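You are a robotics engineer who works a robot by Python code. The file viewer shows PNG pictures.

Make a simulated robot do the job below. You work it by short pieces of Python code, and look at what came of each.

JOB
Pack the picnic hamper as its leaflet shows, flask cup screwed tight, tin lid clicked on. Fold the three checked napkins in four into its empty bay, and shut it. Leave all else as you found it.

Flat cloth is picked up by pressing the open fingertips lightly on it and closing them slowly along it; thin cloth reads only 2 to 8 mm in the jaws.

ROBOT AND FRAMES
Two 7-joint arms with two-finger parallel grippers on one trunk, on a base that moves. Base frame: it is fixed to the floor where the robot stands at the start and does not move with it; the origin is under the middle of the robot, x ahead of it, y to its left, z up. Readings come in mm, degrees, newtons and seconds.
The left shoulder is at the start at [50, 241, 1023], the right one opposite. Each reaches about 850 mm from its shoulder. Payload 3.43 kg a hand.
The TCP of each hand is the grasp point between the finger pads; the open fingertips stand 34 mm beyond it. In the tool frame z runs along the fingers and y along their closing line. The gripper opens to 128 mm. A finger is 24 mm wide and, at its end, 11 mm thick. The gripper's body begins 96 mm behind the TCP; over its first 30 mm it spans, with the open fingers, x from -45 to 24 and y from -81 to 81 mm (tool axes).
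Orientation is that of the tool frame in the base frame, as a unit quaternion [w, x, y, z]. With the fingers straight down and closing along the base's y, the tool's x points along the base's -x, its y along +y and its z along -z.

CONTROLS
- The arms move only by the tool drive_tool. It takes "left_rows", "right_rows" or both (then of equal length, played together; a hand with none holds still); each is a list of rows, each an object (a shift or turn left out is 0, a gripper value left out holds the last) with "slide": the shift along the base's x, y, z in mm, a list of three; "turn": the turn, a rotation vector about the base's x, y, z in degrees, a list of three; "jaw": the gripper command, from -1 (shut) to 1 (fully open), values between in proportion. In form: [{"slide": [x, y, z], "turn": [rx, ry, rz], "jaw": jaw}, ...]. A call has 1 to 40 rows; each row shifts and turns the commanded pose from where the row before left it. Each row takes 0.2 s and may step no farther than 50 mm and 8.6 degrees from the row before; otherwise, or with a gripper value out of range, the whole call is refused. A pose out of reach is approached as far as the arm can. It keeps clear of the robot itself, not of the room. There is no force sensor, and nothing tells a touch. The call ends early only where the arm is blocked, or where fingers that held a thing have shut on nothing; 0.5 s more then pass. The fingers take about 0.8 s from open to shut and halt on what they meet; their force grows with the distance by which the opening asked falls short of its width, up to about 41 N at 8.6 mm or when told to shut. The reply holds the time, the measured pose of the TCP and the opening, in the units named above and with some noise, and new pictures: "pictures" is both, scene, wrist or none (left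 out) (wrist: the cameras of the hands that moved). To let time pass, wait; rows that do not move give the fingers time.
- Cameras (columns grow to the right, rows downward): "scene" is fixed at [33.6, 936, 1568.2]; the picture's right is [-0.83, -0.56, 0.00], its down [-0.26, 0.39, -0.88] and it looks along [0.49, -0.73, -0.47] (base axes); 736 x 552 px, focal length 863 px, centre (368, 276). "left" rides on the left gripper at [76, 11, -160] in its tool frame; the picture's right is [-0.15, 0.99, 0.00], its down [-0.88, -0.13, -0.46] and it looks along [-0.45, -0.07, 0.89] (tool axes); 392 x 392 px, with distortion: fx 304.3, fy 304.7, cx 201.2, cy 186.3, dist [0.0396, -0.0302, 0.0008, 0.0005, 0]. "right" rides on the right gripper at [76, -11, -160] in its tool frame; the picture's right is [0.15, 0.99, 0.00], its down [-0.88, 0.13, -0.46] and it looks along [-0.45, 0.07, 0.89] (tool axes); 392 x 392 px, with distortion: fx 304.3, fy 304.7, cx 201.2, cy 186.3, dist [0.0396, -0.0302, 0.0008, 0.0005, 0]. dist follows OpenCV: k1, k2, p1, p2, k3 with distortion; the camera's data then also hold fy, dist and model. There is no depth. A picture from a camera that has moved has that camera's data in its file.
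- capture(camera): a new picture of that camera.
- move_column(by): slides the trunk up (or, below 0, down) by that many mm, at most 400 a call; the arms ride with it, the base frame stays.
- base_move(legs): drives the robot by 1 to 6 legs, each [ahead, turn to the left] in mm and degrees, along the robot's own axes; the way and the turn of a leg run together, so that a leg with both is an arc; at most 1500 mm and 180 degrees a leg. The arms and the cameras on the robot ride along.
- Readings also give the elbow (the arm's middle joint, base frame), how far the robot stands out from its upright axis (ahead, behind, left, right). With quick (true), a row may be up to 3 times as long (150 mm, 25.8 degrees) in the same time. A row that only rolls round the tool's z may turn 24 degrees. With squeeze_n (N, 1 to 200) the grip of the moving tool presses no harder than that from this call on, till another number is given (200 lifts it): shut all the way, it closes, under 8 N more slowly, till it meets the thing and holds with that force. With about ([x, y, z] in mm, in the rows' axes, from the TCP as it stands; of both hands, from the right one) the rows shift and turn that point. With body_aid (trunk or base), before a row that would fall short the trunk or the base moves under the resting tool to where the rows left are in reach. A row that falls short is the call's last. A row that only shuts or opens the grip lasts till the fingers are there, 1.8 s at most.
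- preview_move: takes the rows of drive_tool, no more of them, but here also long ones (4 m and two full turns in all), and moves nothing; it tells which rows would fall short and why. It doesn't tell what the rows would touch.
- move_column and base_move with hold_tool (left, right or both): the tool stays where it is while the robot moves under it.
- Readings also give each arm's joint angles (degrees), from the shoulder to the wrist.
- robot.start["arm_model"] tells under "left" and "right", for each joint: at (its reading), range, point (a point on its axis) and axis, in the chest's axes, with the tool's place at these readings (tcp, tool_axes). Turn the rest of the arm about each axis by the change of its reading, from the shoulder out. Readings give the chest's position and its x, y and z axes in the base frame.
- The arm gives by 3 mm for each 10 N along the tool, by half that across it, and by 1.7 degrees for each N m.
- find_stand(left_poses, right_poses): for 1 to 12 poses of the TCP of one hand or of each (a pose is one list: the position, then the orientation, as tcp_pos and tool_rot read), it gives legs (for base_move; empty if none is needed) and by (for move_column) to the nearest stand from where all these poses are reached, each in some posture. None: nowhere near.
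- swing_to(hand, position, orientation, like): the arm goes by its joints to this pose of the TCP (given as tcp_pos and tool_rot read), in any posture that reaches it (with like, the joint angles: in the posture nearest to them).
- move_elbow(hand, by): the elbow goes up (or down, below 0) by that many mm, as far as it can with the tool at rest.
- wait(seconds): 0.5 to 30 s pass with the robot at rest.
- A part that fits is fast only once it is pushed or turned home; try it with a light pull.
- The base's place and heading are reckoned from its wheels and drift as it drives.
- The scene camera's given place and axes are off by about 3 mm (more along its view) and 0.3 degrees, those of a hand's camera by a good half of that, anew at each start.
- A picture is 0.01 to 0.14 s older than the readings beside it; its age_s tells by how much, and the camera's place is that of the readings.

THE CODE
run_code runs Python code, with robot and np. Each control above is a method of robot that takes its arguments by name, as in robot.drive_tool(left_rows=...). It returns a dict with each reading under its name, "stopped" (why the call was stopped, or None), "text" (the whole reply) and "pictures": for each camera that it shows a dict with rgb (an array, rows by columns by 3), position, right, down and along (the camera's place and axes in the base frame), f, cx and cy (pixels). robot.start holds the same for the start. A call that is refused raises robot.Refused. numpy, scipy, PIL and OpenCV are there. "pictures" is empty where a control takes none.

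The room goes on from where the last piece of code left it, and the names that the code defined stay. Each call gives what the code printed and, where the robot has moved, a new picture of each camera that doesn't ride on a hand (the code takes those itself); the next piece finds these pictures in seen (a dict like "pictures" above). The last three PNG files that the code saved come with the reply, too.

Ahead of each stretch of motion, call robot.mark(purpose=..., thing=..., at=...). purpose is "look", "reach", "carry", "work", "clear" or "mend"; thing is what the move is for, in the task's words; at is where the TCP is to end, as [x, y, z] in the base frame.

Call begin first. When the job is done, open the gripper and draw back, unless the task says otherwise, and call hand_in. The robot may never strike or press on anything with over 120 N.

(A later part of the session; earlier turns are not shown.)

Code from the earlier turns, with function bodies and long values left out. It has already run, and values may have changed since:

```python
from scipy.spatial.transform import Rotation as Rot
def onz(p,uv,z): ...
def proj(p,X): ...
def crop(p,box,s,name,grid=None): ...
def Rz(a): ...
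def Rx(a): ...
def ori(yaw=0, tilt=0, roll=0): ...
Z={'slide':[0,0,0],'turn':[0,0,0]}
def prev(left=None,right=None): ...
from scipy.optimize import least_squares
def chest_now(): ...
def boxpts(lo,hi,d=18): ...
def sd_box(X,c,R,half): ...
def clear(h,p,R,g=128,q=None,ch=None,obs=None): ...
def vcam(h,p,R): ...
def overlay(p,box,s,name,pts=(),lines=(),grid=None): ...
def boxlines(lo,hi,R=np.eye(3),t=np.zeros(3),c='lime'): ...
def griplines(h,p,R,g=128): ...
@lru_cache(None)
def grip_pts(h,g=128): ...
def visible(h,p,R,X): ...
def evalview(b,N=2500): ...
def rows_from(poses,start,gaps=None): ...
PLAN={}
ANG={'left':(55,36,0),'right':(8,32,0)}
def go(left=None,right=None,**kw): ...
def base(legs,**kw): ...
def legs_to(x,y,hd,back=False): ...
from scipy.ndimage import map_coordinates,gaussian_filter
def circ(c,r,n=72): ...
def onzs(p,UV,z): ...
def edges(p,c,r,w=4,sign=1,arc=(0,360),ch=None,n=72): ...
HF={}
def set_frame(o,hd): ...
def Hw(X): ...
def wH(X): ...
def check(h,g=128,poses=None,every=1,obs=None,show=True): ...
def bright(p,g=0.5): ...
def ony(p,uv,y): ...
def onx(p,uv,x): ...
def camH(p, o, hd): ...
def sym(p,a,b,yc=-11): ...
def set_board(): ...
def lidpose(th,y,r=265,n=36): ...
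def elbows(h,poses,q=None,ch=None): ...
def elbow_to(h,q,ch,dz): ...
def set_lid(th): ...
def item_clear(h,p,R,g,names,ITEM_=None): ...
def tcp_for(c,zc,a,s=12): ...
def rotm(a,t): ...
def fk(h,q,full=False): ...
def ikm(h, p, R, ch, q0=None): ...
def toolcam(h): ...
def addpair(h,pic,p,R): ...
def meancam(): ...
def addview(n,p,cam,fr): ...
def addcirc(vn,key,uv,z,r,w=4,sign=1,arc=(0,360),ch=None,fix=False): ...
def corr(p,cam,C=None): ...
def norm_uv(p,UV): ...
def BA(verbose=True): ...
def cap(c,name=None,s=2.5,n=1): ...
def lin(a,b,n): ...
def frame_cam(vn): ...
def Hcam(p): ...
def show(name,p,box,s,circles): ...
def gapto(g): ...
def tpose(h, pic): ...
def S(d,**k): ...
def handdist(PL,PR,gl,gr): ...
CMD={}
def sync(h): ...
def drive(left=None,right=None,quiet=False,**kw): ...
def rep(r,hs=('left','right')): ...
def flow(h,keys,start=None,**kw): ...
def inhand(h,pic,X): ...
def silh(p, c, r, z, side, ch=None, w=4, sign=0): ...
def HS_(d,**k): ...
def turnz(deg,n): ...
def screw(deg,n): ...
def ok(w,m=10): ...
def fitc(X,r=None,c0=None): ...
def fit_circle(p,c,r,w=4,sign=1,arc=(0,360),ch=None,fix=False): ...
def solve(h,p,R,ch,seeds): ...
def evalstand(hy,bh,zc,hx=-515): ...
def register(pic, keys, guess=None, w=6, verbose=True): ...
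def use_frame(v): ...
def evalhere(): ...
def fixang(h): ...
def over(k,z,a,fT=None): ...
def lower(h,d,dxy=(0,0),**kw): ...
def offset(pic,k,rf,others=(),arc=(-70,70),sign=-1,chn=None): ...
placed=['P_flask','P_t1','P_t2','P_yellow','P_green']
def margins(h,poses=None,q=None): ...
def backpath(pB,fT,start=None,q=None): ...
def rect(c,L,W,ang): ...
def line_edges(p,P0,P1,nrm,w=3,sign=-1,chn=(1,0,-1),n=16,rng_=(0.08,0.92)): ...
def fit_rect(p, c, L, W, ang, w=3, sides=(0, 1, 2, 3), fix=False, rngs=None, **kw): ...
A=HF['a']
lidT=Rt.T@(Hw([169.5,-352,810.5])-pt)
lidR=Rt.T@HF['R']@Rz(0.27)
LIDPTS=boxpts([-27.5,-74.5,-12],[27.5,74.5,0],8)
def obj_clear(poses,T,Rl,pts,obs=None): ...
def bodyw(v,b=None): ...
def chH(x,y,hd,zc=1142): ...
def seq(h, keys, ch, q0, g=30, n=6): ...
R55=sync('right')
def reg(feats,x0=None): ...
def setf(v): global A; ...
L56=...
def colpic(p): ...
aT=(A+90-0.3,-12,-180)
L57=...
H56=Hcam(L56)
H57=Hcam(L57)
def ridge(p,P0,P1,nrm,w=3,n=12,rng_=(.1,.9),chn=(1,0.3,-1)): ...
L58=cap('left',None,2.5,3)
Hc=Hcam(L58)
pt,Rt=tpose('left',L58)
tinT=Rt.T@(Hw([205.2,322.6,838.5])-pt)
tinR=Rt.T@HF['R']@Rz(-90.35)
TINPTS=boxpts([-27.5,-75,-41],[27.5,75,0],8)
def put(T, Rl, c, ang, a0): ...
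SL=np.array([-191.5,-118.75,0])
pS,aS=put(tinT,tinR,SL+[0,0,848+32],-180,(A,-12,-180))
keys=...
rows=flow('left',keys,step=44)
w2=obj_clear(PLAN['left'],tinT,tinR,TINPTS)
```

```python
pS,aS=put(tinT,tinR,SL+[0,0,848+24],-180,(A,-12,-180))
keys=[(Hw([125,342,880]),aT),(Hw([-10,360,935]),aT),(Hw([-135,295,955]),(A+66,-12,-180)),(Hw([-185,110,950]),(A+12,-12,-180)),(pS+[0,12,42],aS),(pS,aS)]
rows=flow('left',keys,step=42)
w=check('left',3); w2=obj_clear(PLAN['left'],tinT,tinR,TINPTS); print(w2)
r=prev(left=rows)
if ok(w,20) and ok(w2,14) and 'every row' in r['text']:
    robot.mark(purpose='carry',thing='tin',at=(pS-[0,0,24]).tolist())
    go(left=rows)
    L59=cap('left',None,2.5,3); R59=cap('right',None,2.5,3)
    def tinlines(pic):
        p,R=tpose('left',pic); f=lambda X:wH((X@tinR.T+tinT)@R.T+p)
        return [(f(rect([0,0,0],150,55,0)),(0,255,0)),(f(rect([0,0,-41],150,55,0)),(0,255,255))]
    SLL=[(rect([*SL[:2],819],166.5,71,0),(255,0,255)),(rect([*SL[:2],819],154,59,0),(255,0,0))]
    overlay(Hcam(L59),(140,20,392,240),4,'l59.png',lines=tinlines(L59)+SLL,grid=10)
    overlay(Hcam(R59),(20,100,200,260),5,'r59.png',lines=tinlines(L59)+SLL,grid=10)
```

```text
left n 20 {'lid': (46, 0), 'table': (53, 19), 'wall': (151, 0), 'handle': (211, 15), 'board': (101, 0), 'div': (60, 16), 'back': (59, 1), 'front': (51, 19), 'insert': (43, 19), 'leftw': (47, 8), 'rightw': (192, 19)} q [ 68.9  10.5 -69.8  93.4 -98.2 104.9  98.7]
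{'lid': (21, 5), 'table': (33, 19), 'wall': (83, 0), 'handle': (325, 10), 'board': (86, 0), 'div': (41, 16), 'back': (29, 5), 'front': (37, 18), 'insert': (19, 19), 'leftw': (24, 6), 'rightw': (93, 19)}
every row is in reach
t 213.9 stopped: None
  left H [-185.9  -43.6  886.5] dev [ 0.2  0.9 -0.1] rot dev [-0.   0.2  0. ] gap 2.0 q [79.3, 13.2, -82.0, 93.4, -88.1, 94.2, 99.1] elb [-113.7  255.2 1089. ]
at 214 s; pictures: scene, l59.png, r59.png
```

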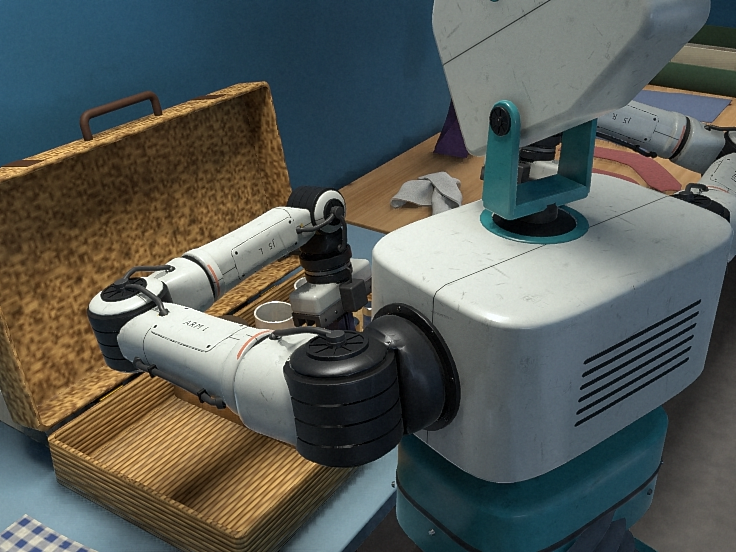

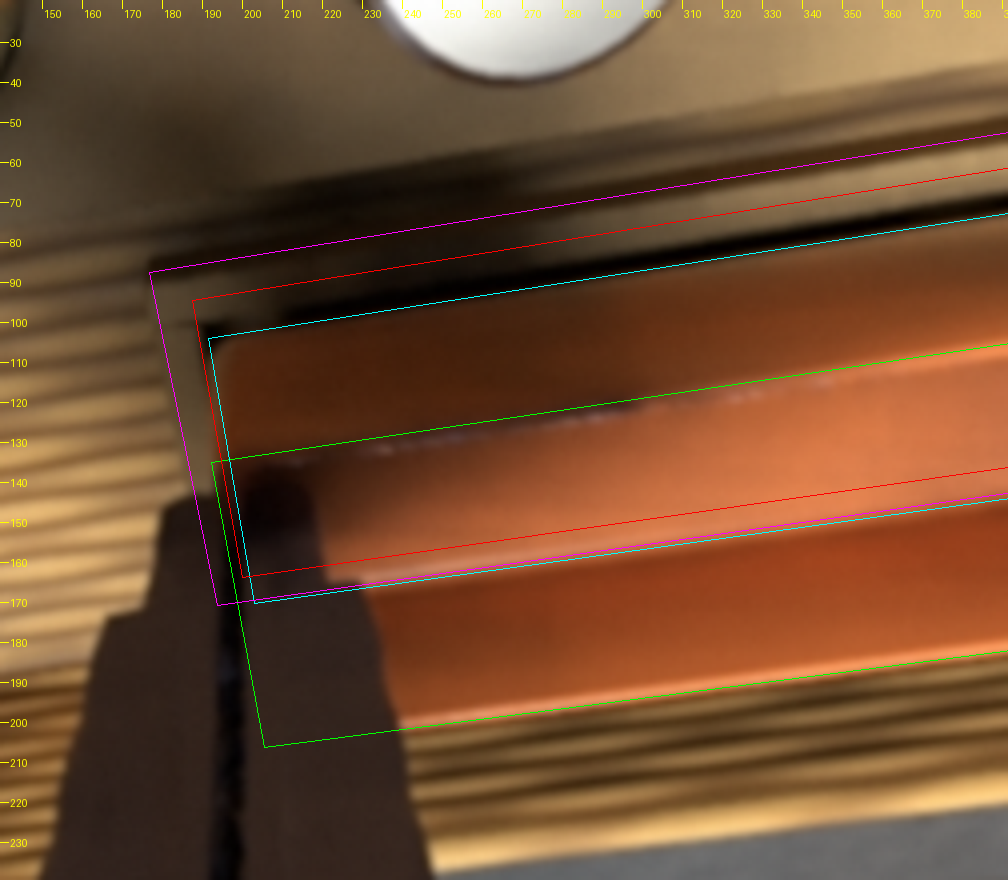

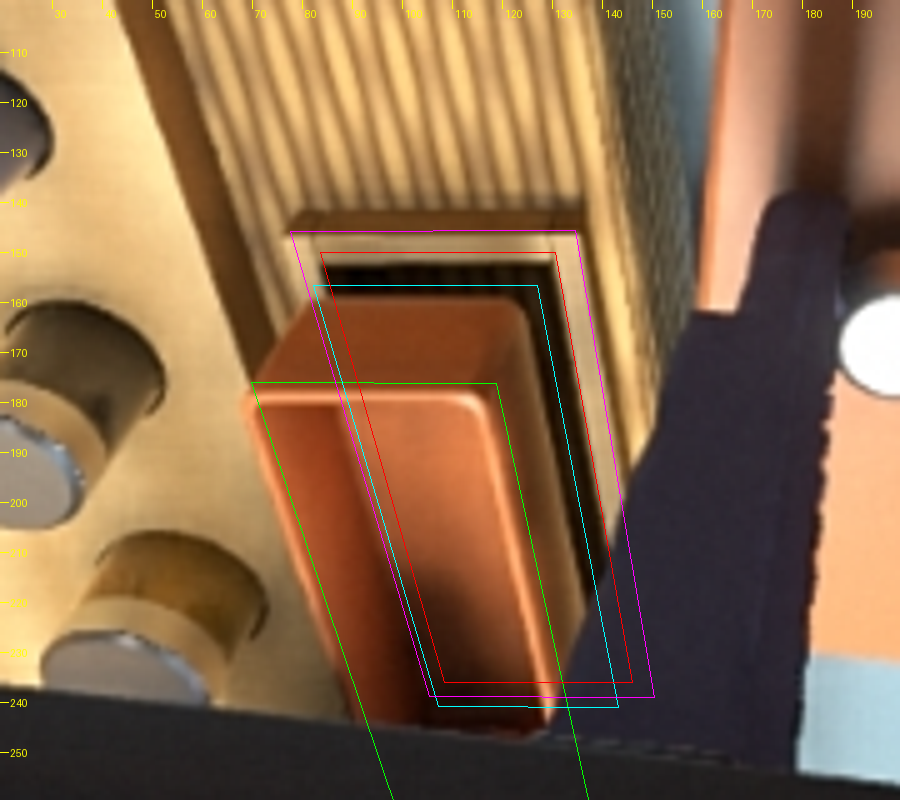

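```python
HL=Hcam(L59);HR=Hcam(R59);HR0=Hcam(R55)
def prof(p,P0,P1,nrm,w=12,chn=(1,1,1),n=15):
    I=p['rgb'].astype(float)@np.array(chn,float); s=np.arange(-w,w+.01,.25); o=[]
    for t in np.linspace(0,1,n):
        X=np.array(P0)+(np.array(P1)-np.array(P0))*t+np.outer(s,nrm); uv=proj(p,X); o.append(map_coordinates(I,[uv[:,1],uv[:,0]],order=3))
    return s,np.mean(o,0)
def steps(p,P0,P1,nrm,w=12,k=4,chn=(1,1,1)):
    from scipy.signal import find_peaks
    s,v=prof(p,P0,P1,nrm,w,chn); g=np.gradient(gaussian_filter(v,1.5)); i,_=find_peaks(np.abs(g)); i=i[np.argsort(-np.abs(g[i]))][:k]; i.sort()
    c=(np.array(P0)+np.array(P1))/2@np.abs(np.array(nrm))
    return [(round(float(c+s[j]),2),round(float(g[j]))) for j in i]
ex=[1.,0,0];ey=[0,1.,0]
for z in(819,822):
    print('z',z)
    print(' L +x wall far',steps(HL,[-160,-150,z],[-160,-185,z],ex,14))
    print(' L +x wall mid',steps(HL,[-160,-105,z],[-160,-135,z],ex,14))
    print(' L +y wall',steps(HL,[-168,-38,z],[-185,-38,z],ey,10))
    print(' R0 +x wall far',steps(HR0,[-160,-150,z],[-160,-185,z],ex,12))
    print(' R0 +x wall near',steps(HR0,[-160,-55,z],[-160,-90,z],ex,12))
    print(' R -x wall',steps(HR,[-223,-150,z],[-223,-185,z],ex,10))
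    print(' R -y wall',steps(HR,[-172,-198,z],[-210,-198,z],ey,14))
    print(' R0 +y wall',steps(HR0,[-170,-42,z],[-195,-42,z],ey,22))
p,R=tpose('left',L59); c=wH(R@tinT+p); print('tin top',c,Rot.from_matrix(HF['R'].T@R@tinR@Rz(180)).as_rotvec(degrees=True))
zt=c[2]
print('R tin -y rim',steps(HR,[-175,-193,zt],[-205,-193,zt],ey,8))
print('R tin +x rim',steps(HR,[-164,-150,zt],[-164,-180,zt],ex,8,chn=(1,0,-1)),steps(HR,[-164,-150,zt],[-164,-180,zt],ex,8))
print('R tin -x rim',steps(HR,[-219,-150,zt],[-219,-180,zt],ex,8))
print('R tin -x bottom',steps(HR,[-219,-150,zt-41],[-219,-180,zt-41],ex,6))
print('R tin -y bottom',steps(HR,[-175,-193,zt-41],[-205,-193,zt-41],ey,8))
print('L tin -x rim',steps(HL,[-219,-120,zt],[-219,-160,zt],ex,8))
print('L tin +x rim',steps(HL,[-164,-120,zt],[-164,-160,zt],ex,8))
print('L tin +x bottom',steps(HL,[-164,-120,zt-41],[-164,-160,zt-41],ex,6))
print(HL['position'],HR['position'])
crop(bright(L59,0.55),(160,40,392,200),4.5,'l59b.png',grid=10)
```

```text
z 819
 L +x wall far [(-169.5, -23), (-166.0, 27), (-157.75, -24), (-153.5, 18)]
 L +x wall mid [(-169.5, -21), (-166.0, 23), (-158.0, -19), (-153.5, 16)]
 L +y wall [(-41.25, 7), (-33.75, 3), (-31.0, 1), (-29.0, 1)]
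 R0 +x wall far [(-171.25, -17), (-167.25, -25), (-161.5, 53), (-153.5, -29)]
 R0 +x wall near [(-167.75, -23), (-162.0, 51), (-154.0, -26), (-149.0, 15)]
 R -x wall [(-231.5, -34), (-228.0, 37), (-223.0, 4), (-220.5, -49)]
 R -y wall [(-208.0, -13), (-200.75, 30), (-193.0, -34), (-184.5, 4)]
 R0 +y wall [(-55.0, -14), (-41.5, 44), (-38.25, -7), (-34.25, -10)]
z 822
 L +x wall far [(-168.25, -22), (-164.75, 25), (-156.75, -22), (-152.25, 17)]
 L +x wall mid [(-168.25, -21), (-164.75, 24), (-156.75, -20), (-152.25, 16)]
 L +y wall [(-41.25, 6), (-34.25, 3), (-31.25, 1), (-29.25, 1)]
 R0 +x wall far [(-168.75, -26), (-163.0, 53), (-155.25, -29), (-150.25, 16)]
 R0 +x wall near [(-169.0, -22), (-163.5, 51), (-155.5, -25), (-150.5, 14)]
 R -x wall [(-232.25, -33), (-229.0, 37), (-224.0, 4), (-221.25, -48)]
 R -y wall [(-209.75, -13), (-202.5, 30), (-194.75, -34), (-185.0, 18)]
 R0 +y wall [(-58.0, -15), (-44.5, 45), (-37.5, -9), (-20.75, -17)]
tin top [-191.3 -118.9  872.5] [-0.2  0.2 -0. ]
R tin -y rim [(-196.75, 1), (-195.0, 1), (-191.25, 32), (-188.75, -25)]
R tin +x rim [(-171.25, 0), (-163.25, 1), (-159.25, -5)] [(-171.0, 2), (-166.5, 3), (-162.0, 23), (-159.75, -10)]
R tin -x rim [(-226.25, -9), (-215.25, 30), (-212.75, -18)]
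R tin -x bottom [(-224.25, -49), (-220.0, 3), (-217.25, -5), (-214.75, 28)]
R tin -y bottom [(-200.25, -34), (-197.0, 1), (-190.75, 21), (-187.75, -4)]
L tin -x rim [(-226.25, -13), (-224.0, 16), (-219.5, 33), (-216.5, -20)]
L tin +x rim [(-165.5, 4), (-163.5, -12), (-160.75, -2), (-158.75, -2)]
L tin +x bottom [(-166.75, 4), (-164.0, -28), (-160.75, 33)]
[ -79.2  -55.5 1022.4] [-320.5 -388.5 1148.2]
at 214 s; pictures: l59b.png
```

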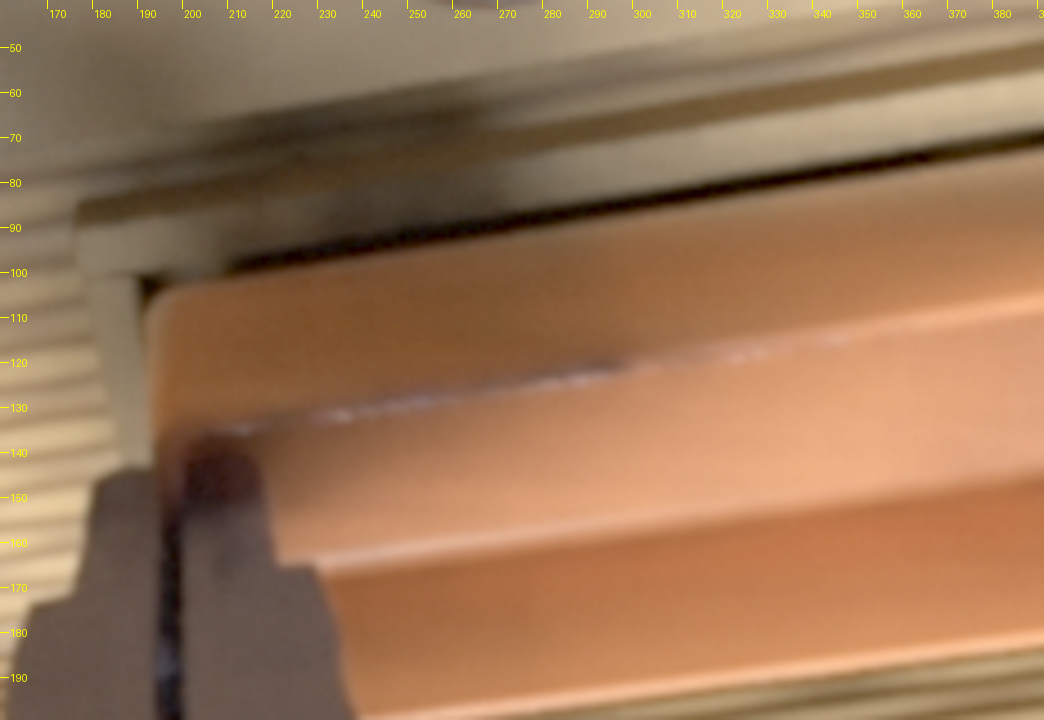

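```python
z0=tpose('left',L59)[0][2]
drive(left=[HS_([-3.0,0.3,-3]),HS_([-0.9,0.1,-5]),HS_([0,0,-6]),HS_([0,0,-5]),HS_([0,0,-3.5]),HS_([0,0,-2])])
L60=cap('left',None,2.5,3); R60=cap('right',None,2.5,3)
print(tpose('left',L60)[0][2]-z0)
crop(bright(L60,0.6),(140,20,392,240),4,'l60.png',grid=10); crop(R60,(20,100,200,260),5,'r60.png',grid=10)
```

```text
t 215.4 stopped: None
  left H [-190.   -42.9  862. ] dev [-0.   1.2 -0.1] rot dev [-0.1  0.3  0.1] gap 2.0 q [77.0, 13.4, -83.7, 93.7, -90.3, 92.0, 99.0] elb [-115.7  256.3 1076. ]
-24.47692761547762
at 215 s; pictures: scene, l60.png, r60.png
```

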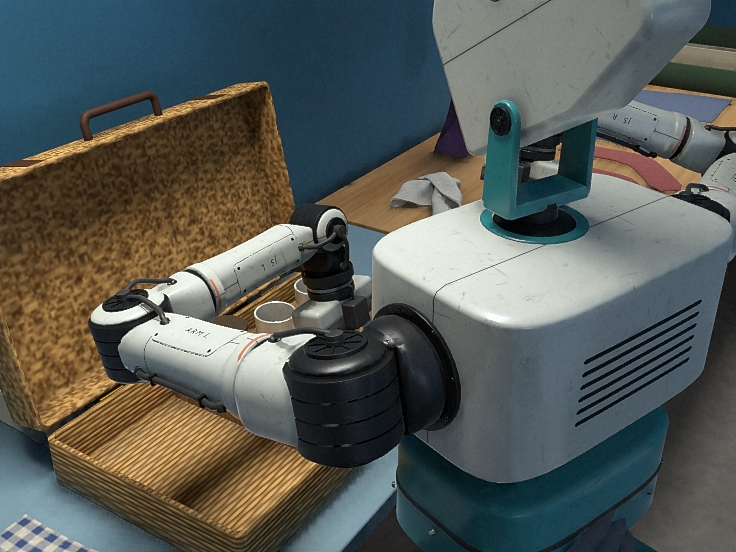

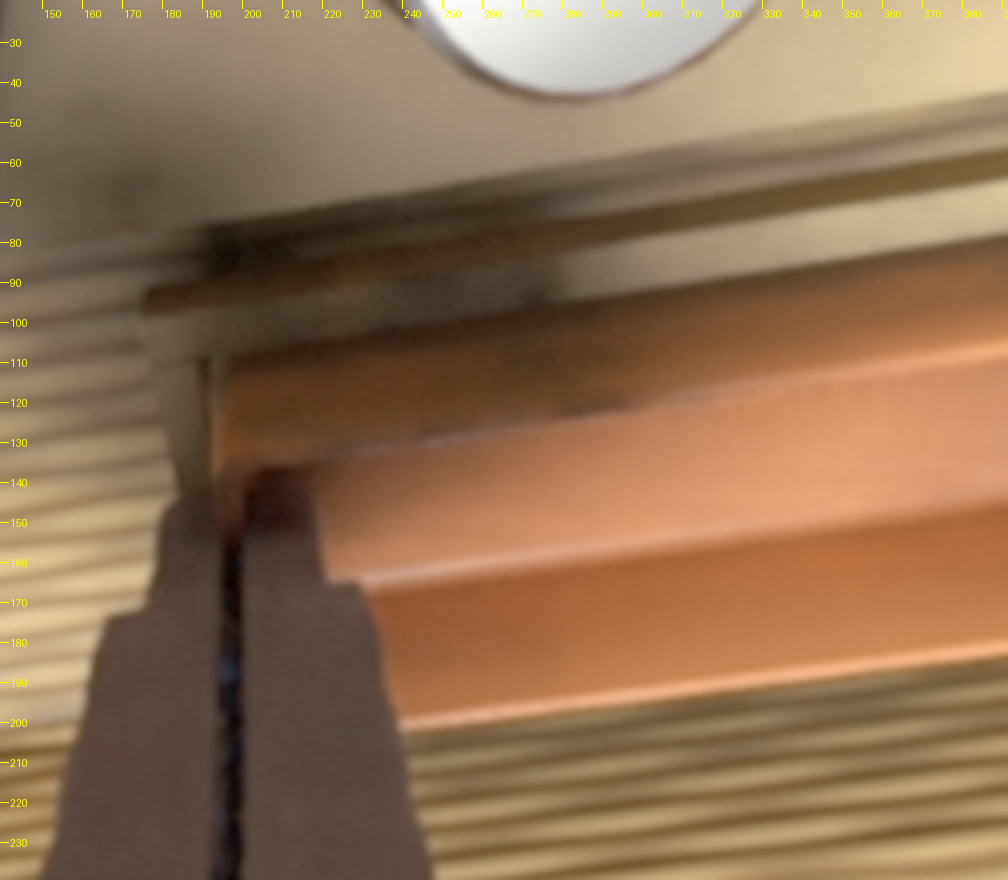

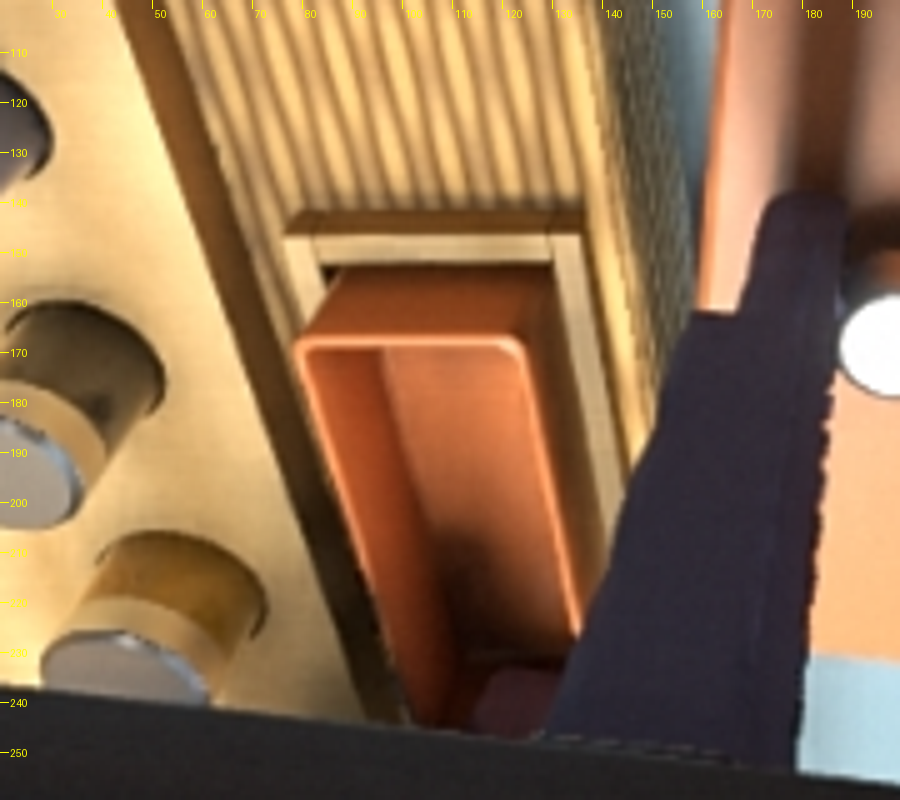

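```python
drive(left=[HS_([0,0,-1.3]),dict(Z)])
pL=Hw([-175,50,965])
robot.mark(purpose='clear',thing='tin',at=pL.tolist())
p0=CMD['left'][0]
rows=[gapto(26)]+flow('left',[(p0+[6,0,34],aS),(Hw([-178,0,945]),aS),(pL,aS)],step=35,gap=26)
w=check('left',26)
if ok(w,1):
    go(left=rows)
    L61=cap('left','l61.png',2.5,3); R61=cap('right',None,2.5,3); crop(R61,(20,100,200,260),5,'r61.png',grid=10)
```

```text
t 215.9 stopped: None
  left H [-189.9  -42.9  860.6] dev [ 0.1  1.2 -0.2] rot dev [-0.1  0.2  0.1] gap 2.0 q [76.8, 13.4, -83.8, 93.7, -90.5, 91.9, 98.9] elb [-115.7  257.3 1076. ]
left n 5 {'lid': (150, 0), 'table': (59, 0), 'wall': (387, 4), 'handle': (199, 4), 'board': (255, 0), 'div': (65, 2), 'back': (184, 0), 'front': (53, 0), 'insert': (45, 0), 'leftw': (168, 0), 'rightw': (195, 0)} q [ 84.8  29.3 -74.1 108.4 -78.  102.2 100.4]
t 218.0 stopped: None
  left H [-175.1   51.1  964.4] dev [-0.1  1.1 -0.6] rot dev [-0.1 -0.   0.1] gap 25.8 q [88.4, 30.3, -77.6, 108.7, -75.7, 99.5, 99.9] elb [-107.2  346.2 1135. ]
at 218 s; pictures: scene, l61.png, r61.png
```

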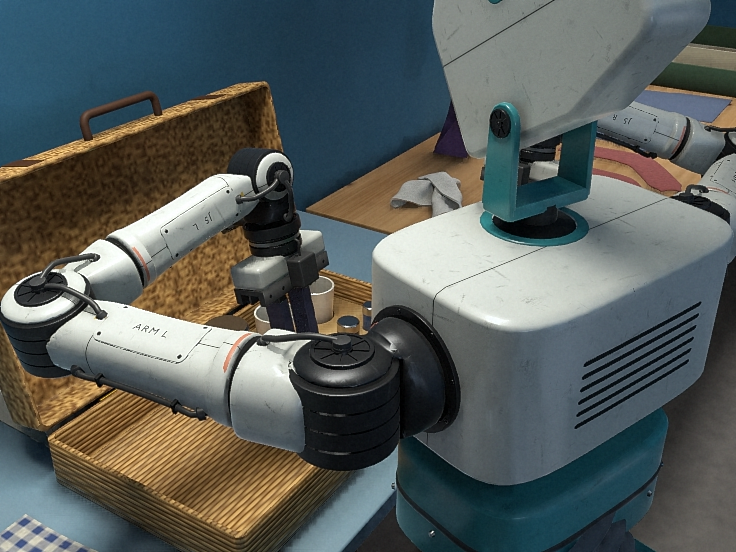

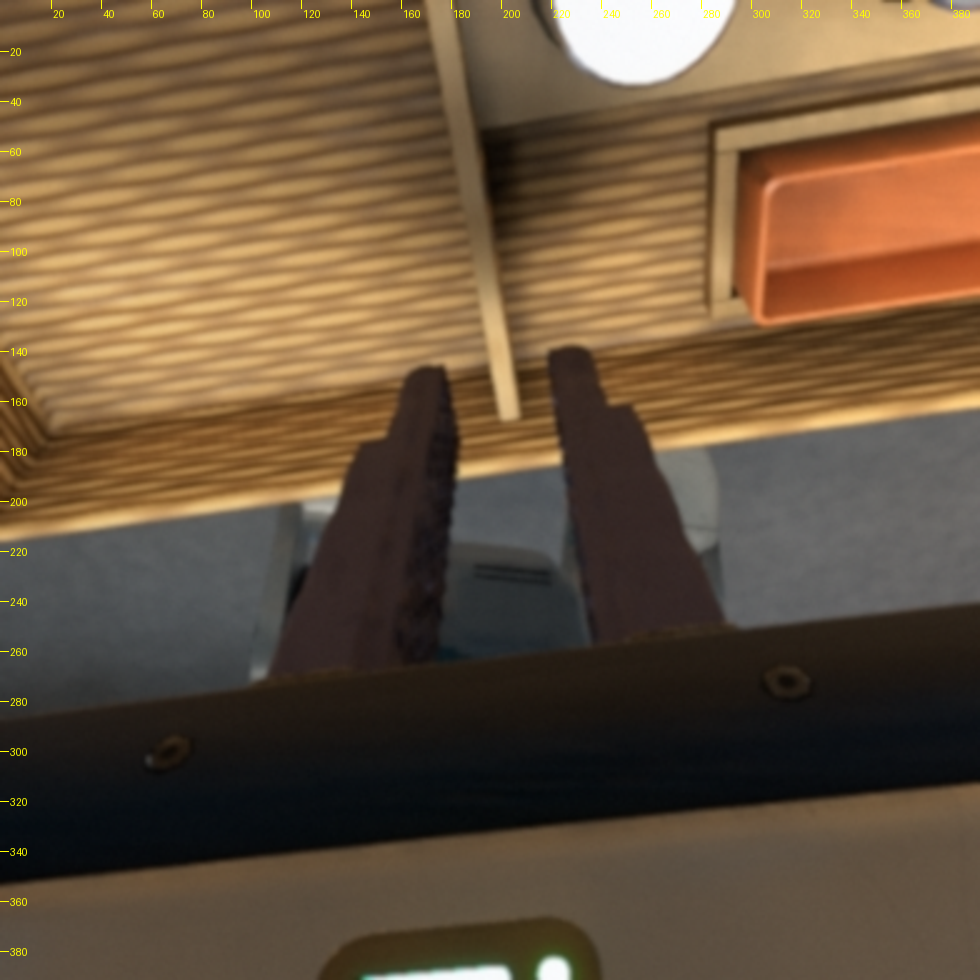

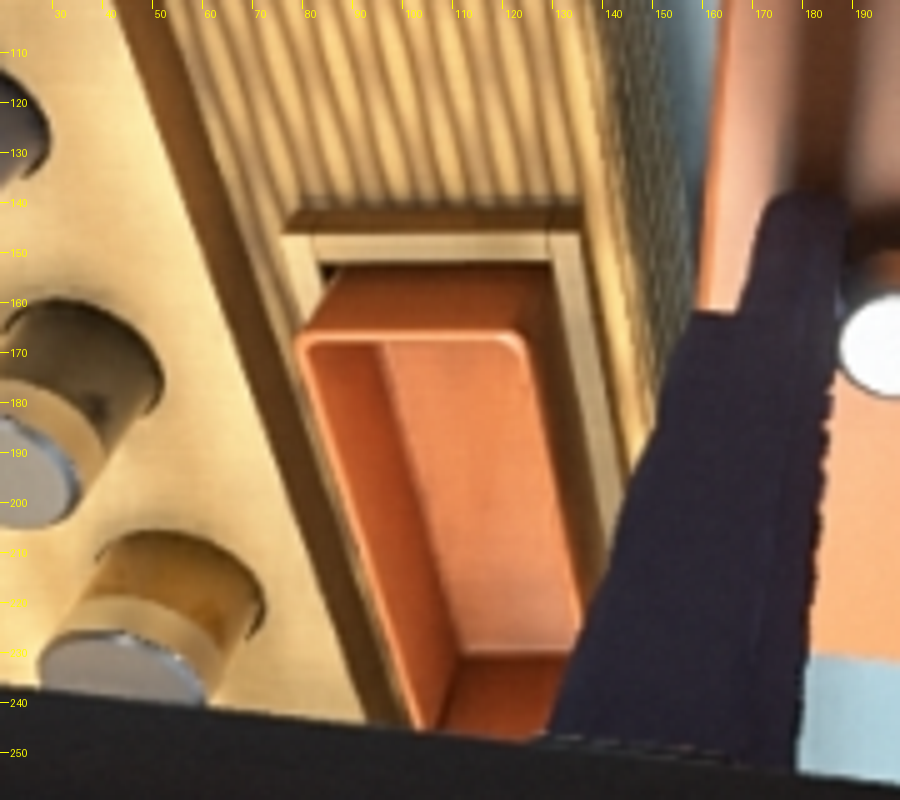

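```python
HL=Hcam(L61);HR=Hcam(R61); zt=846.5
for zt in(844,846.5,849):
    print(zt,'R -y',steps(HR,[-178,-191,zt],[-205,-191,zt],ey,6,2),'+x far',steps(HR,[-164,-160,zt],[-164,-182,zt],ex,5,2),'+x near',steps(HR,[-164,-70,zt],[-164,-100,zt],ex,5,2),'-x',steps(HR,[-219,-130,zt],[-219,-180,zt],ex,6,2))
    print('   L +y',steps(HL,[-178,-45,zt],[-210,-45,zt],ey,5,2),'+x',steps(HL,[-168,-55,zt],[-168,-85,zt],ex,5,2),'-x',steps(HL,[-222,-55,zt],[-222,-75,zt],ex,5,2),steps(HL,[-222,-105,zt],[-222,-125,zt],ex,5,2))
TC=np.array([-193,-118,846.5])
pH,aH=put(lidT,lidR,TC+[0,0,13+14],0,(A-90,-10,180)); print(wH(pH),aH,wH(CMD['right'][0]),ANG['right'])
rows=flow('right',[(pH+[-18,-25,55],aH),(pH,aH)],step=35)
w=check('right',16); w2=obj_clear(PLAN['right'],lidT,lidR,LIDPTS); print(w2,handdist([CMD['left']],PLAN['right'],26,16),margins('right'))
```

```text
844 R -y [(-189.5, 33), (-186.75, -26)] +x far [(-164.25, 26), (-161.75, -25)] +x near [(-164.75, 23), (-162.25, -24)] -x [(-218.0, 32), (-215.5, -2)]
   L +y [(-47.0, 15), (-44.0, -16)] +x [(-171.0, 11), (-168.25, -19)] -x [(-224.75, 22), (-221.5, -16)] [(-224.75, 22), (-221.75, -14)]
846.5 R -y [(-191.0, 33), (-188.5, -27)] +x far [(-165.75, 25), (-163.25, -25)] +x near [(-166.0, 23), (-163.5, -24)] -x [(-219.0, 32), (-216.5, -1)]
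   L +y [(-46.0, 15), (-43.25, -16)] +x [(-170.0, 11), (-167.25, -19)] -x [(-223.25, 22), (-220.0, -16)] [(-223.25, 21), (-220.75, -16)]
849 R -y [(-192.75, 33), (-190.25, -28)] +x far [(-164.5, -26), (-161.0, -26)] +x near [(-167.5, 23), (-164.75, -24)] -x [(-219.75, 32), (-217.25, -1)]
   L +y [(-45.25, 16), (-42.5, -16)] +x [(-169.0, 11), (-166.25, -19)] -x [(-221.75, 22), (-218.5, -16)] [(-221.75, 20), (-218.75, -12)]
[-192.8 -124.   910.7] (np.float64(-90.72848814020698), np.float64(-10.128902462278703), np.float64(178.9369025178588)) [-314.6 -285.1 1005.2] (np.float64(-99.03796750144826), np.float64(-10.143427035909777), np.float64(179.94482272257426))
right n 7 {'lid': (205, 6), 'table': (78, 6), 'wall': (464, 6), 'handle': (299, 5), 'board': (295, 6), 'div': (159, 6), 'back': (211, 6), 'front': (44, 6), 'insert': (55, 6), 'leftw': (371, 6), 'rightw': (99, 0)} q [ 76.5  35.4 -73.2 110.7 -91.5  93.8 144.5]
{'lid': (237, 6), 'table': (64, 6), 'wall': (518, 6), 'handle': (425, 4), 'board': (283, 6), 'div': (94, 6), 'back': (221, 6), 'front': (35, 5), 'insert': (39, 6), 'leftw': (308, 6), 'rightw': (74, 2)} [225, 191, 158, 125, 96, 77, 73] ([12, 12, 13, 14, 16, 18, 21], array([ 76.5,  35.4, -73.2, 110.7, -91.5,  93.8, 144.5]))
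at 218 s; pictures: none, as the robot has not moved
```

```python
TC=np.array([-191.6,-117.5,847])
pH,aH=put(lidT,lidR,TC+[0,0,13+14],0,(A-90,-10,180))
rows=flow('right',[(pH+[-18,-25,55],aH),(pH+[0,0,14],aH),(pH,aH)],step=32)
robot.mark(purpose='carry',thing='tin lid',at=(pH-[0,0,24]).tolist())
go(right=rows)
L62=cap('left',None,2.5,3); R62=cap('right',None,2.5,3)
def lidlines(pic):
    p,R=tpose('right',pic); f=lambda X:wH((X@lidR.T+lidT)@R.T+p)
    return [(f(rect([0,0,0],149,55,0)),(0,255,0))]
TL=[(rect(TC,148,55.5,0),(0,255,255))]
overlay(Hcam(R62),(120,10,300,260),3.8,'r62.png',lines=lidlines(R62)+TL,grid=10)
overlay(Hcam(L62),(270,20,392,170),6,'l62.png',lines=lidlines(R62)+TL,grid=10)
```

```text
t 220.1 stopped: None
  right H [-192.2 -123.   911. ] dev [-0.8  0.5 -0.2] rot dev [ 0.1 -0.3  0. ] gap 16.2 q [76.1, 35.5, -73.4, 110.7, -92.1, 93.2, 144.3] elb [-384.6 -390.1 1085. ]
at 220 s; pictures: scene, r62.png, l62.png
```

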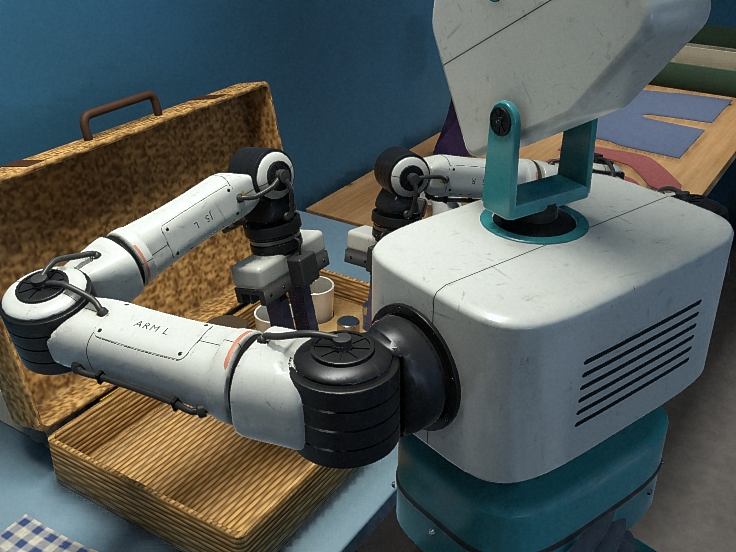

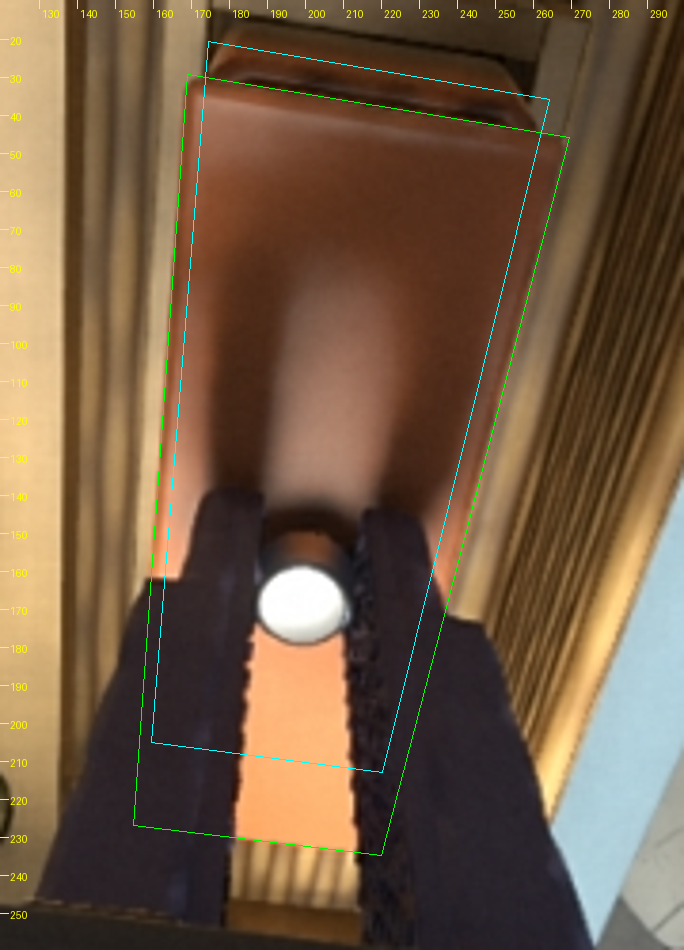

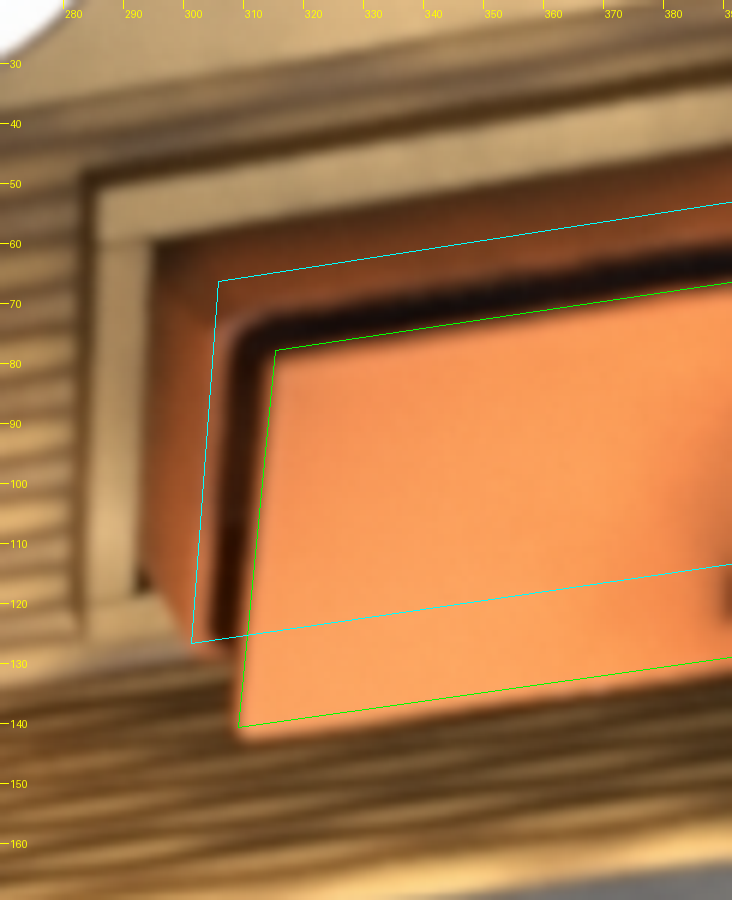

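```python
HL=Hcam(L62);HR=Hcam(R62)
p,R=tpose('right',R62); c=wH(R@lidT+p); print('lid',c,Rot.from_matrix(HF['R'].T@R@lidR).as_rotvec(degrees=True),HR['position'],HL['position'])
zl=c[2]
for zt in(846.5,850):
    print(zt,'R tin -y',steps(HR,[-178,-191,zt],[-205,-191,zt],ey,8,5))
    print('  R tin sides at end',steps(HR,[-164,-186,zt],[-164,-184,zt],ex,6,3,chn=(1,-1,0)),steps(HR,[-219,-186,zt],[-219,-184,zt],ex,6,3,chn=(1,-1,0)))
print('R slot +x wall',steps(HR,[-160,-120,819],[-160,-170,819],ex,10,3),steps(HR,[-160,-190,819],[-160,-192,819],ex,10,3),'-x',steps(HR,[-223,-190,819],[-223,-192,819],ex,10,3), '-y',steps(HR,[-175,-197,819],[-205,-197,819],ey,8,3))
print('R lid -y',steps(HR,[-178,-192,zl],[-205,-192,zl],ey,4,3),'+x',steps(HR,[-164,-130,zl],[-164,-180,zl],ex,4,2,chn=(1,-1,0)),'-x',steps(HR,[-219,-130,zl],[-219,-180,zl],ex,4,2,chn=(1,-1,0)),'+y',steps(HR,[-185,-43,zl],[-198,-43,zl],ey,5,1,chn=(1,-1,0)))
print('L lid +y',steps(HL,[-178,-45,zl],[-210,-45,zl],ey,5,2),'+x',steps(HL,[-166,-55,zl],[-166,-85,zl],ex,5,2),'-x',steps(HL,[-221,-55,zl],[-221,-75,zl],ex,5,1),steps(HL,[-221,-95,zl],[-221,-115,zl],ex,5,1))
crop(bright(R62,.6),(150,0,290,70),7,'r62b.png',grid=10)
```

```text
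lid [-191.1 -117.   873.6] [-0.1 -0.3  0. ] [-181.7 -226.1 1054. ] [ -68.9   39.1 1101.1]
846.5 R tin -y [(-196.5, -26), (-195.25, 15), (-187.5, -15), (-186.25, 22), (-183.75, 13)]
  R tin sides at end [(-168.5, 0), (-166.5, 0), (-161.25, -3)] [(-223.5, 2), (-220.75, 0), (-215.0, 0)]
850 R tin -y [(-197.0, -26), (-195.75, 15), (-188.25, -15), (-187.0, 23), (-184.5, 13)]
  R tin sides at end [(-169.0, 0), (-166.75, 0), (-161.5, -4)] [(-223.0, 3), (-219.5, 0), (-214.75, 0)]
R slot +x wall [(-158.0, 40), (-154.0, -27), (-152.25, -14)] [(-160.75, 56), (-153.5, -32), (-150.5, 13)] -x [(-230.0, 6), (-228.75, -8), (-221.0, -31)] -y [(-201.75, 14), (-192.5, -27), (-191.25, 16)]
R lid -y [(-192.75, -13), (-191.5, 24), (-189.25, 13)] +x [(-165.5, 1), (-163.5, -4)] -x [(-221.5, -1), (-218.5, 3)] +y [(-42.25, -3)]
L lid +y [(-45.5, 0), (-42.0, -32)] +x [(-164.75, -31), (-161.25, 1)] -x [(-221.0, 29)] [(-221.0, 22)]
at 220 s; pictures: r62b.png
```

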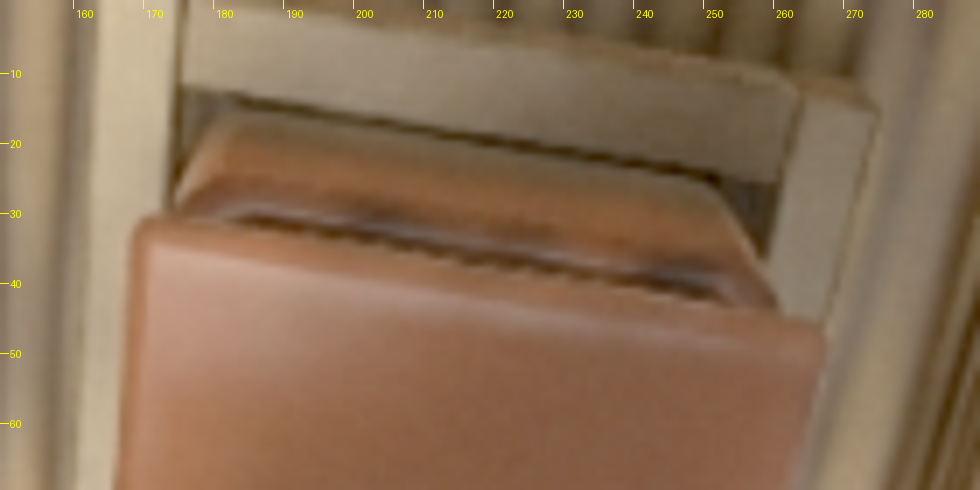

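```python
print([onz(HR,uv,845).round(1).tolist() for uv in[(174.3,29.5),(260.7,43)]],[onz(HR,uv,zl).round(1).tolist() for uv in[(168.6,35),(267.6,50)]],[onz(HR,uv,819).round(1).tolist() for uv in[(174.0,12),(261,25.5)]])
```

```text
[[-164.1, -186.3, 845.0], [-218.7, -186.8, 845.0]] [[-163.7, -188.6, 873.6], [-218.3, -189.3, 873.6]] [[-160.8, -191.8, 819.0], [-220.6, -192.6, 819.0]]
at 220 s; pictures: none, as the robot has not moved
```

```python
drive(right=[HS_([-0.6,0.2,-6]),HS_([0,0,-6]),HS_([0,0,-5]),HS_([0,0,-4]),HS_([0,0,-3])])
def lidstate(nm=None):
    pic=cap('right',None,2.5,2); p,R=tpose('right',pic); c=wH(R@lidT+p); d=HF['R'].T@(p-CMD['right'][0])
    print('lid top',c.round(2),'dev',d.round(2),'rot',Rot.from_matrix(HF['R'].T@R@lidR).as_rotvec(degrees=True).round(2)); return pic
R63=lidstate(); L63=cap('left',None,2.5,3)
overlay(Hcam(R63),(120,10,300,260),3.8,'r63.png',lines=lidlines(R63),grid=10)
crop(L63,(270,20,392,170),6,'l63.png',grid=10)
```

```text
t 221.2 stopped: None
  right H [-192.5 -122.9  893.5] dev [-0.5  0.4  6.3] rot dev [ 0.  -0.4  0. ] gap 16.2 q [74.2, 35.7, -74.6, 110.7, -94.3, 91.5, 143.7] elb [-387.6 -390.1 1077. ]
lid top [-191.2 -116.8  856.3] dev [0.7 0.6 6.3] rot [-0.1 -0.4  0.1]
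at 221 s; pictures: scene, r63.png, l63.png
```

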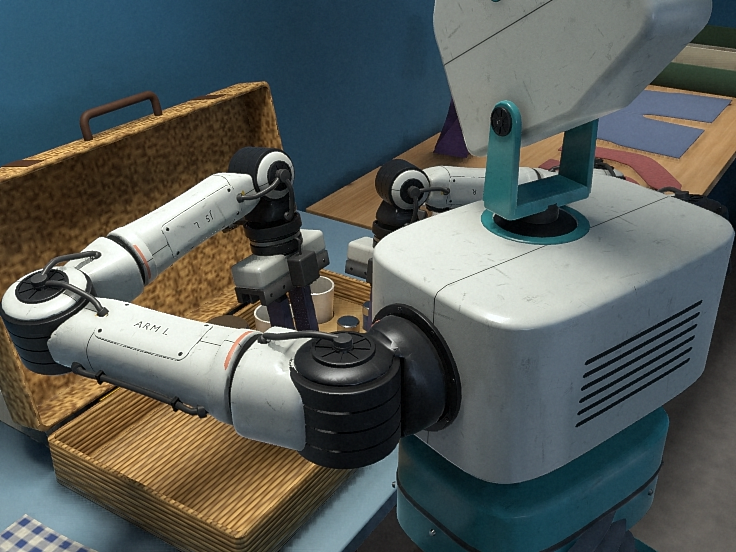

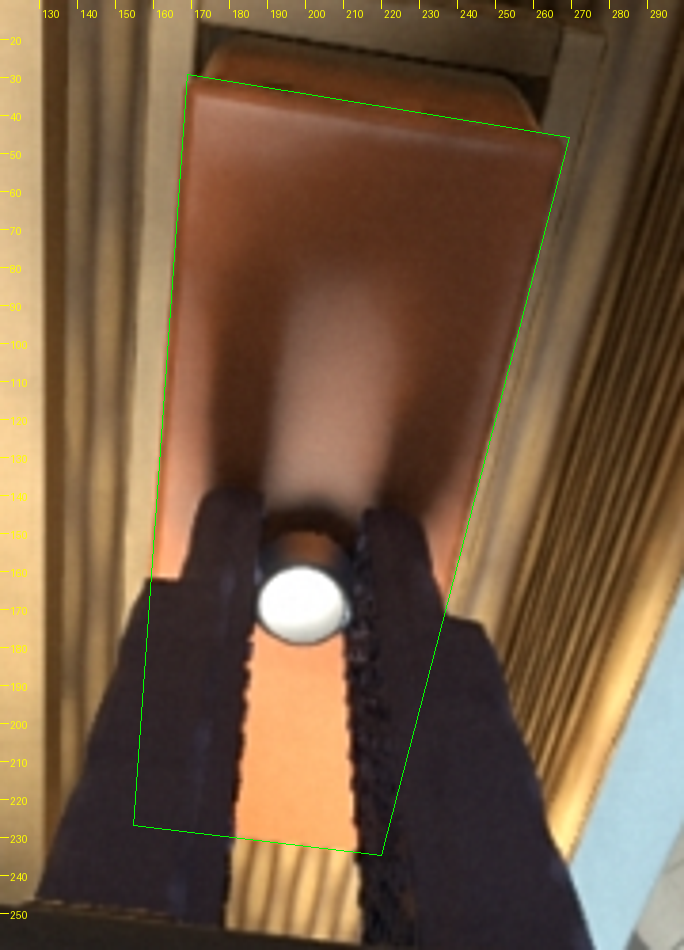

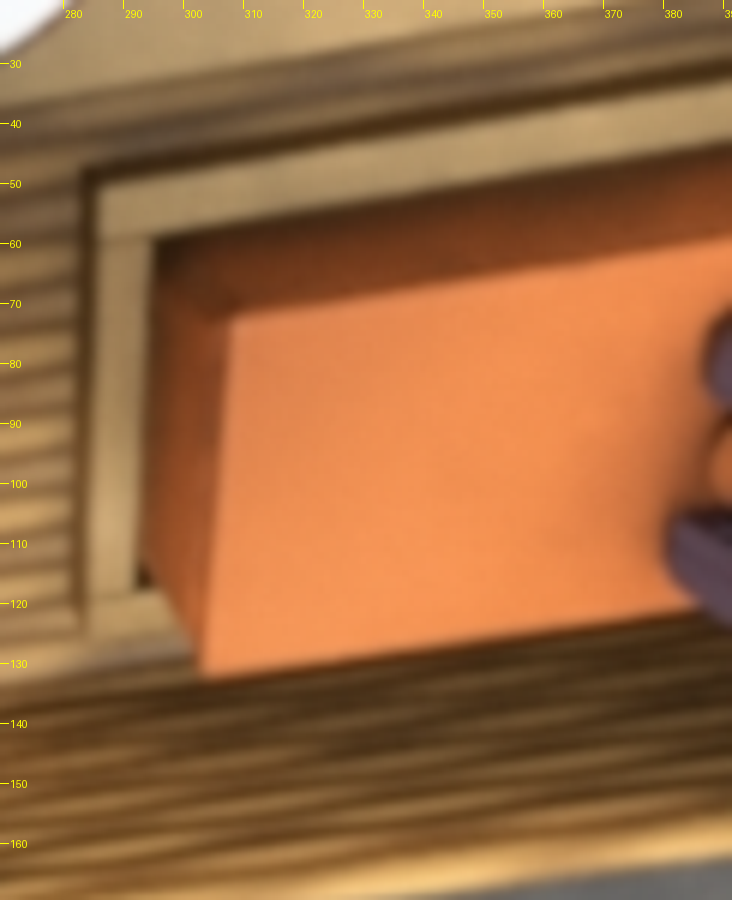

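```python
robot.mark(purpose='work',thing='tin lid',at=(CMD['right'][0]-[0,0,2]).tolist())
drive(right=[HS_([0,0,-2]),HS_([0,0,-2]),HS_([0,0,-2]),dict(Z)])
R64=lidstate(); L64=cap('left',None,2.5,3)
crop(bright(L64,.6),(270,20,392,170),6,'l64.png',grid=10); crop(bright(R64,.6),(120,10,300,260),3.8,'r64.png',grid=10)
```

```text
t 222.1 stopped: None
  right H [-192.6 -122.7  892.6] dev [-0.6  0.6 11.4] rot dev [ 0.3 -0.6  0.1] gap 16.2 q [74.0, 35.8, -74.5, 110.7, -94.4, 91.2, 143.5] elb [-387.6 -390.1 1076. ]
lid top [-191.5 -116.5  855.3] dev [ 0.4  0.7 11.3] rot [ 0.1 -0.5  0.1]
at 222 s; pictures: scene, l64.png, r64.png
```

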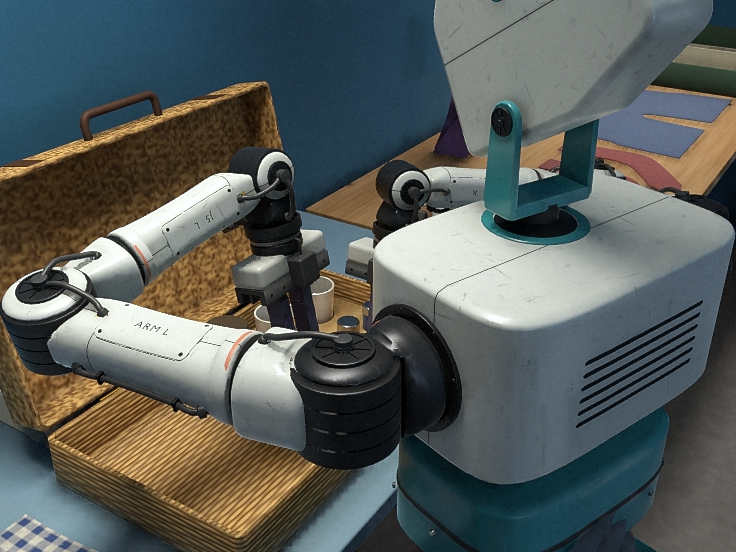

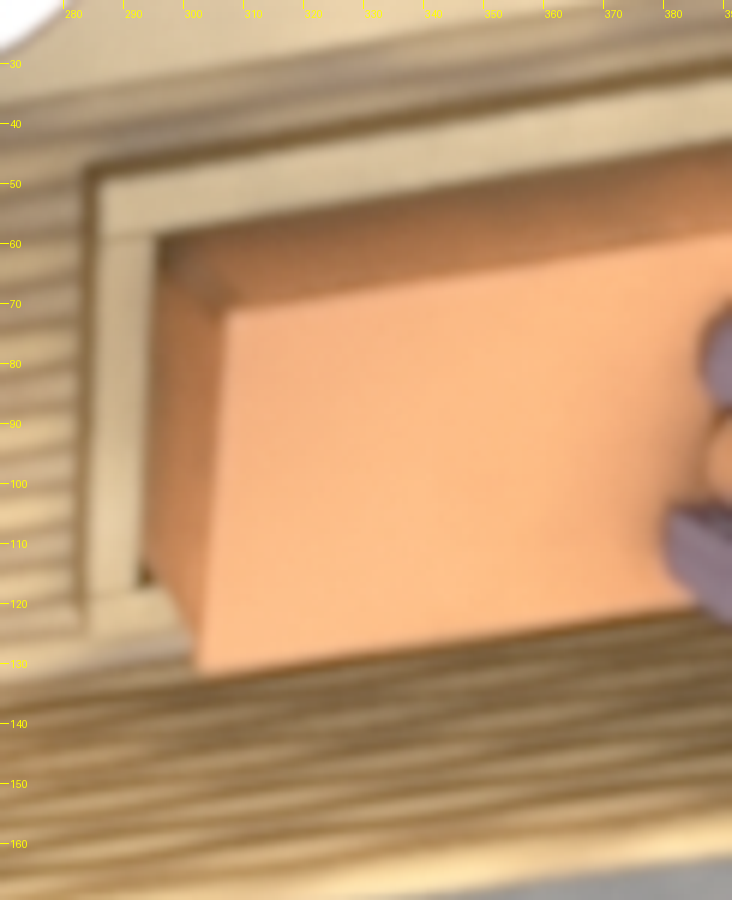

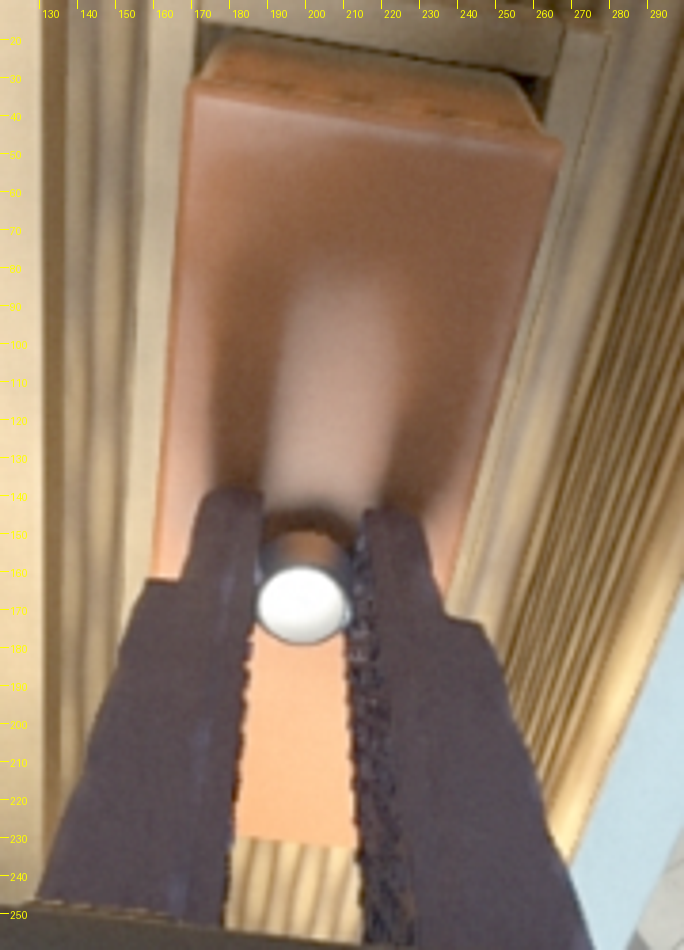

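```python
import matplotlib; matplotlib.use('Agg'); import matplotlib.pyplot as plt
fig,ax=plt.subplots(2,1,figsize=(10,9))
for nm,pic in(('open',L61),('hover',L62),('21N',L63),('38N',L64)):
    H_=Hcam(pic)
    s,v=prof(H_,[-180,-43,850],[-210,-43,850],[0,0,1.],35,chn=(1,0,0)); ax[0].plot(s+850,v,label=nm)
    s,v=prof(H_,[-166,-60,850],[-166,-100,850],[0,0,1.],35,chn=(1,0,0)); ax[1].plot(s+850,v,label=nm)
for a in ax:a.legend();a.grid()
plt.savefig('prof.png')
```

```text
Traceback (most recent call last):
  File "code132", line 1, in <module>
    import matplotlib; matplotlib.use('Agg'); import matplotlib.pyplot as plt
    ^^^^^^^^^^^^^^^^^
ModuleNotFoundError: No module named 'matplotlib'
at 222 s; pictures: none, as the robot has not moved
```

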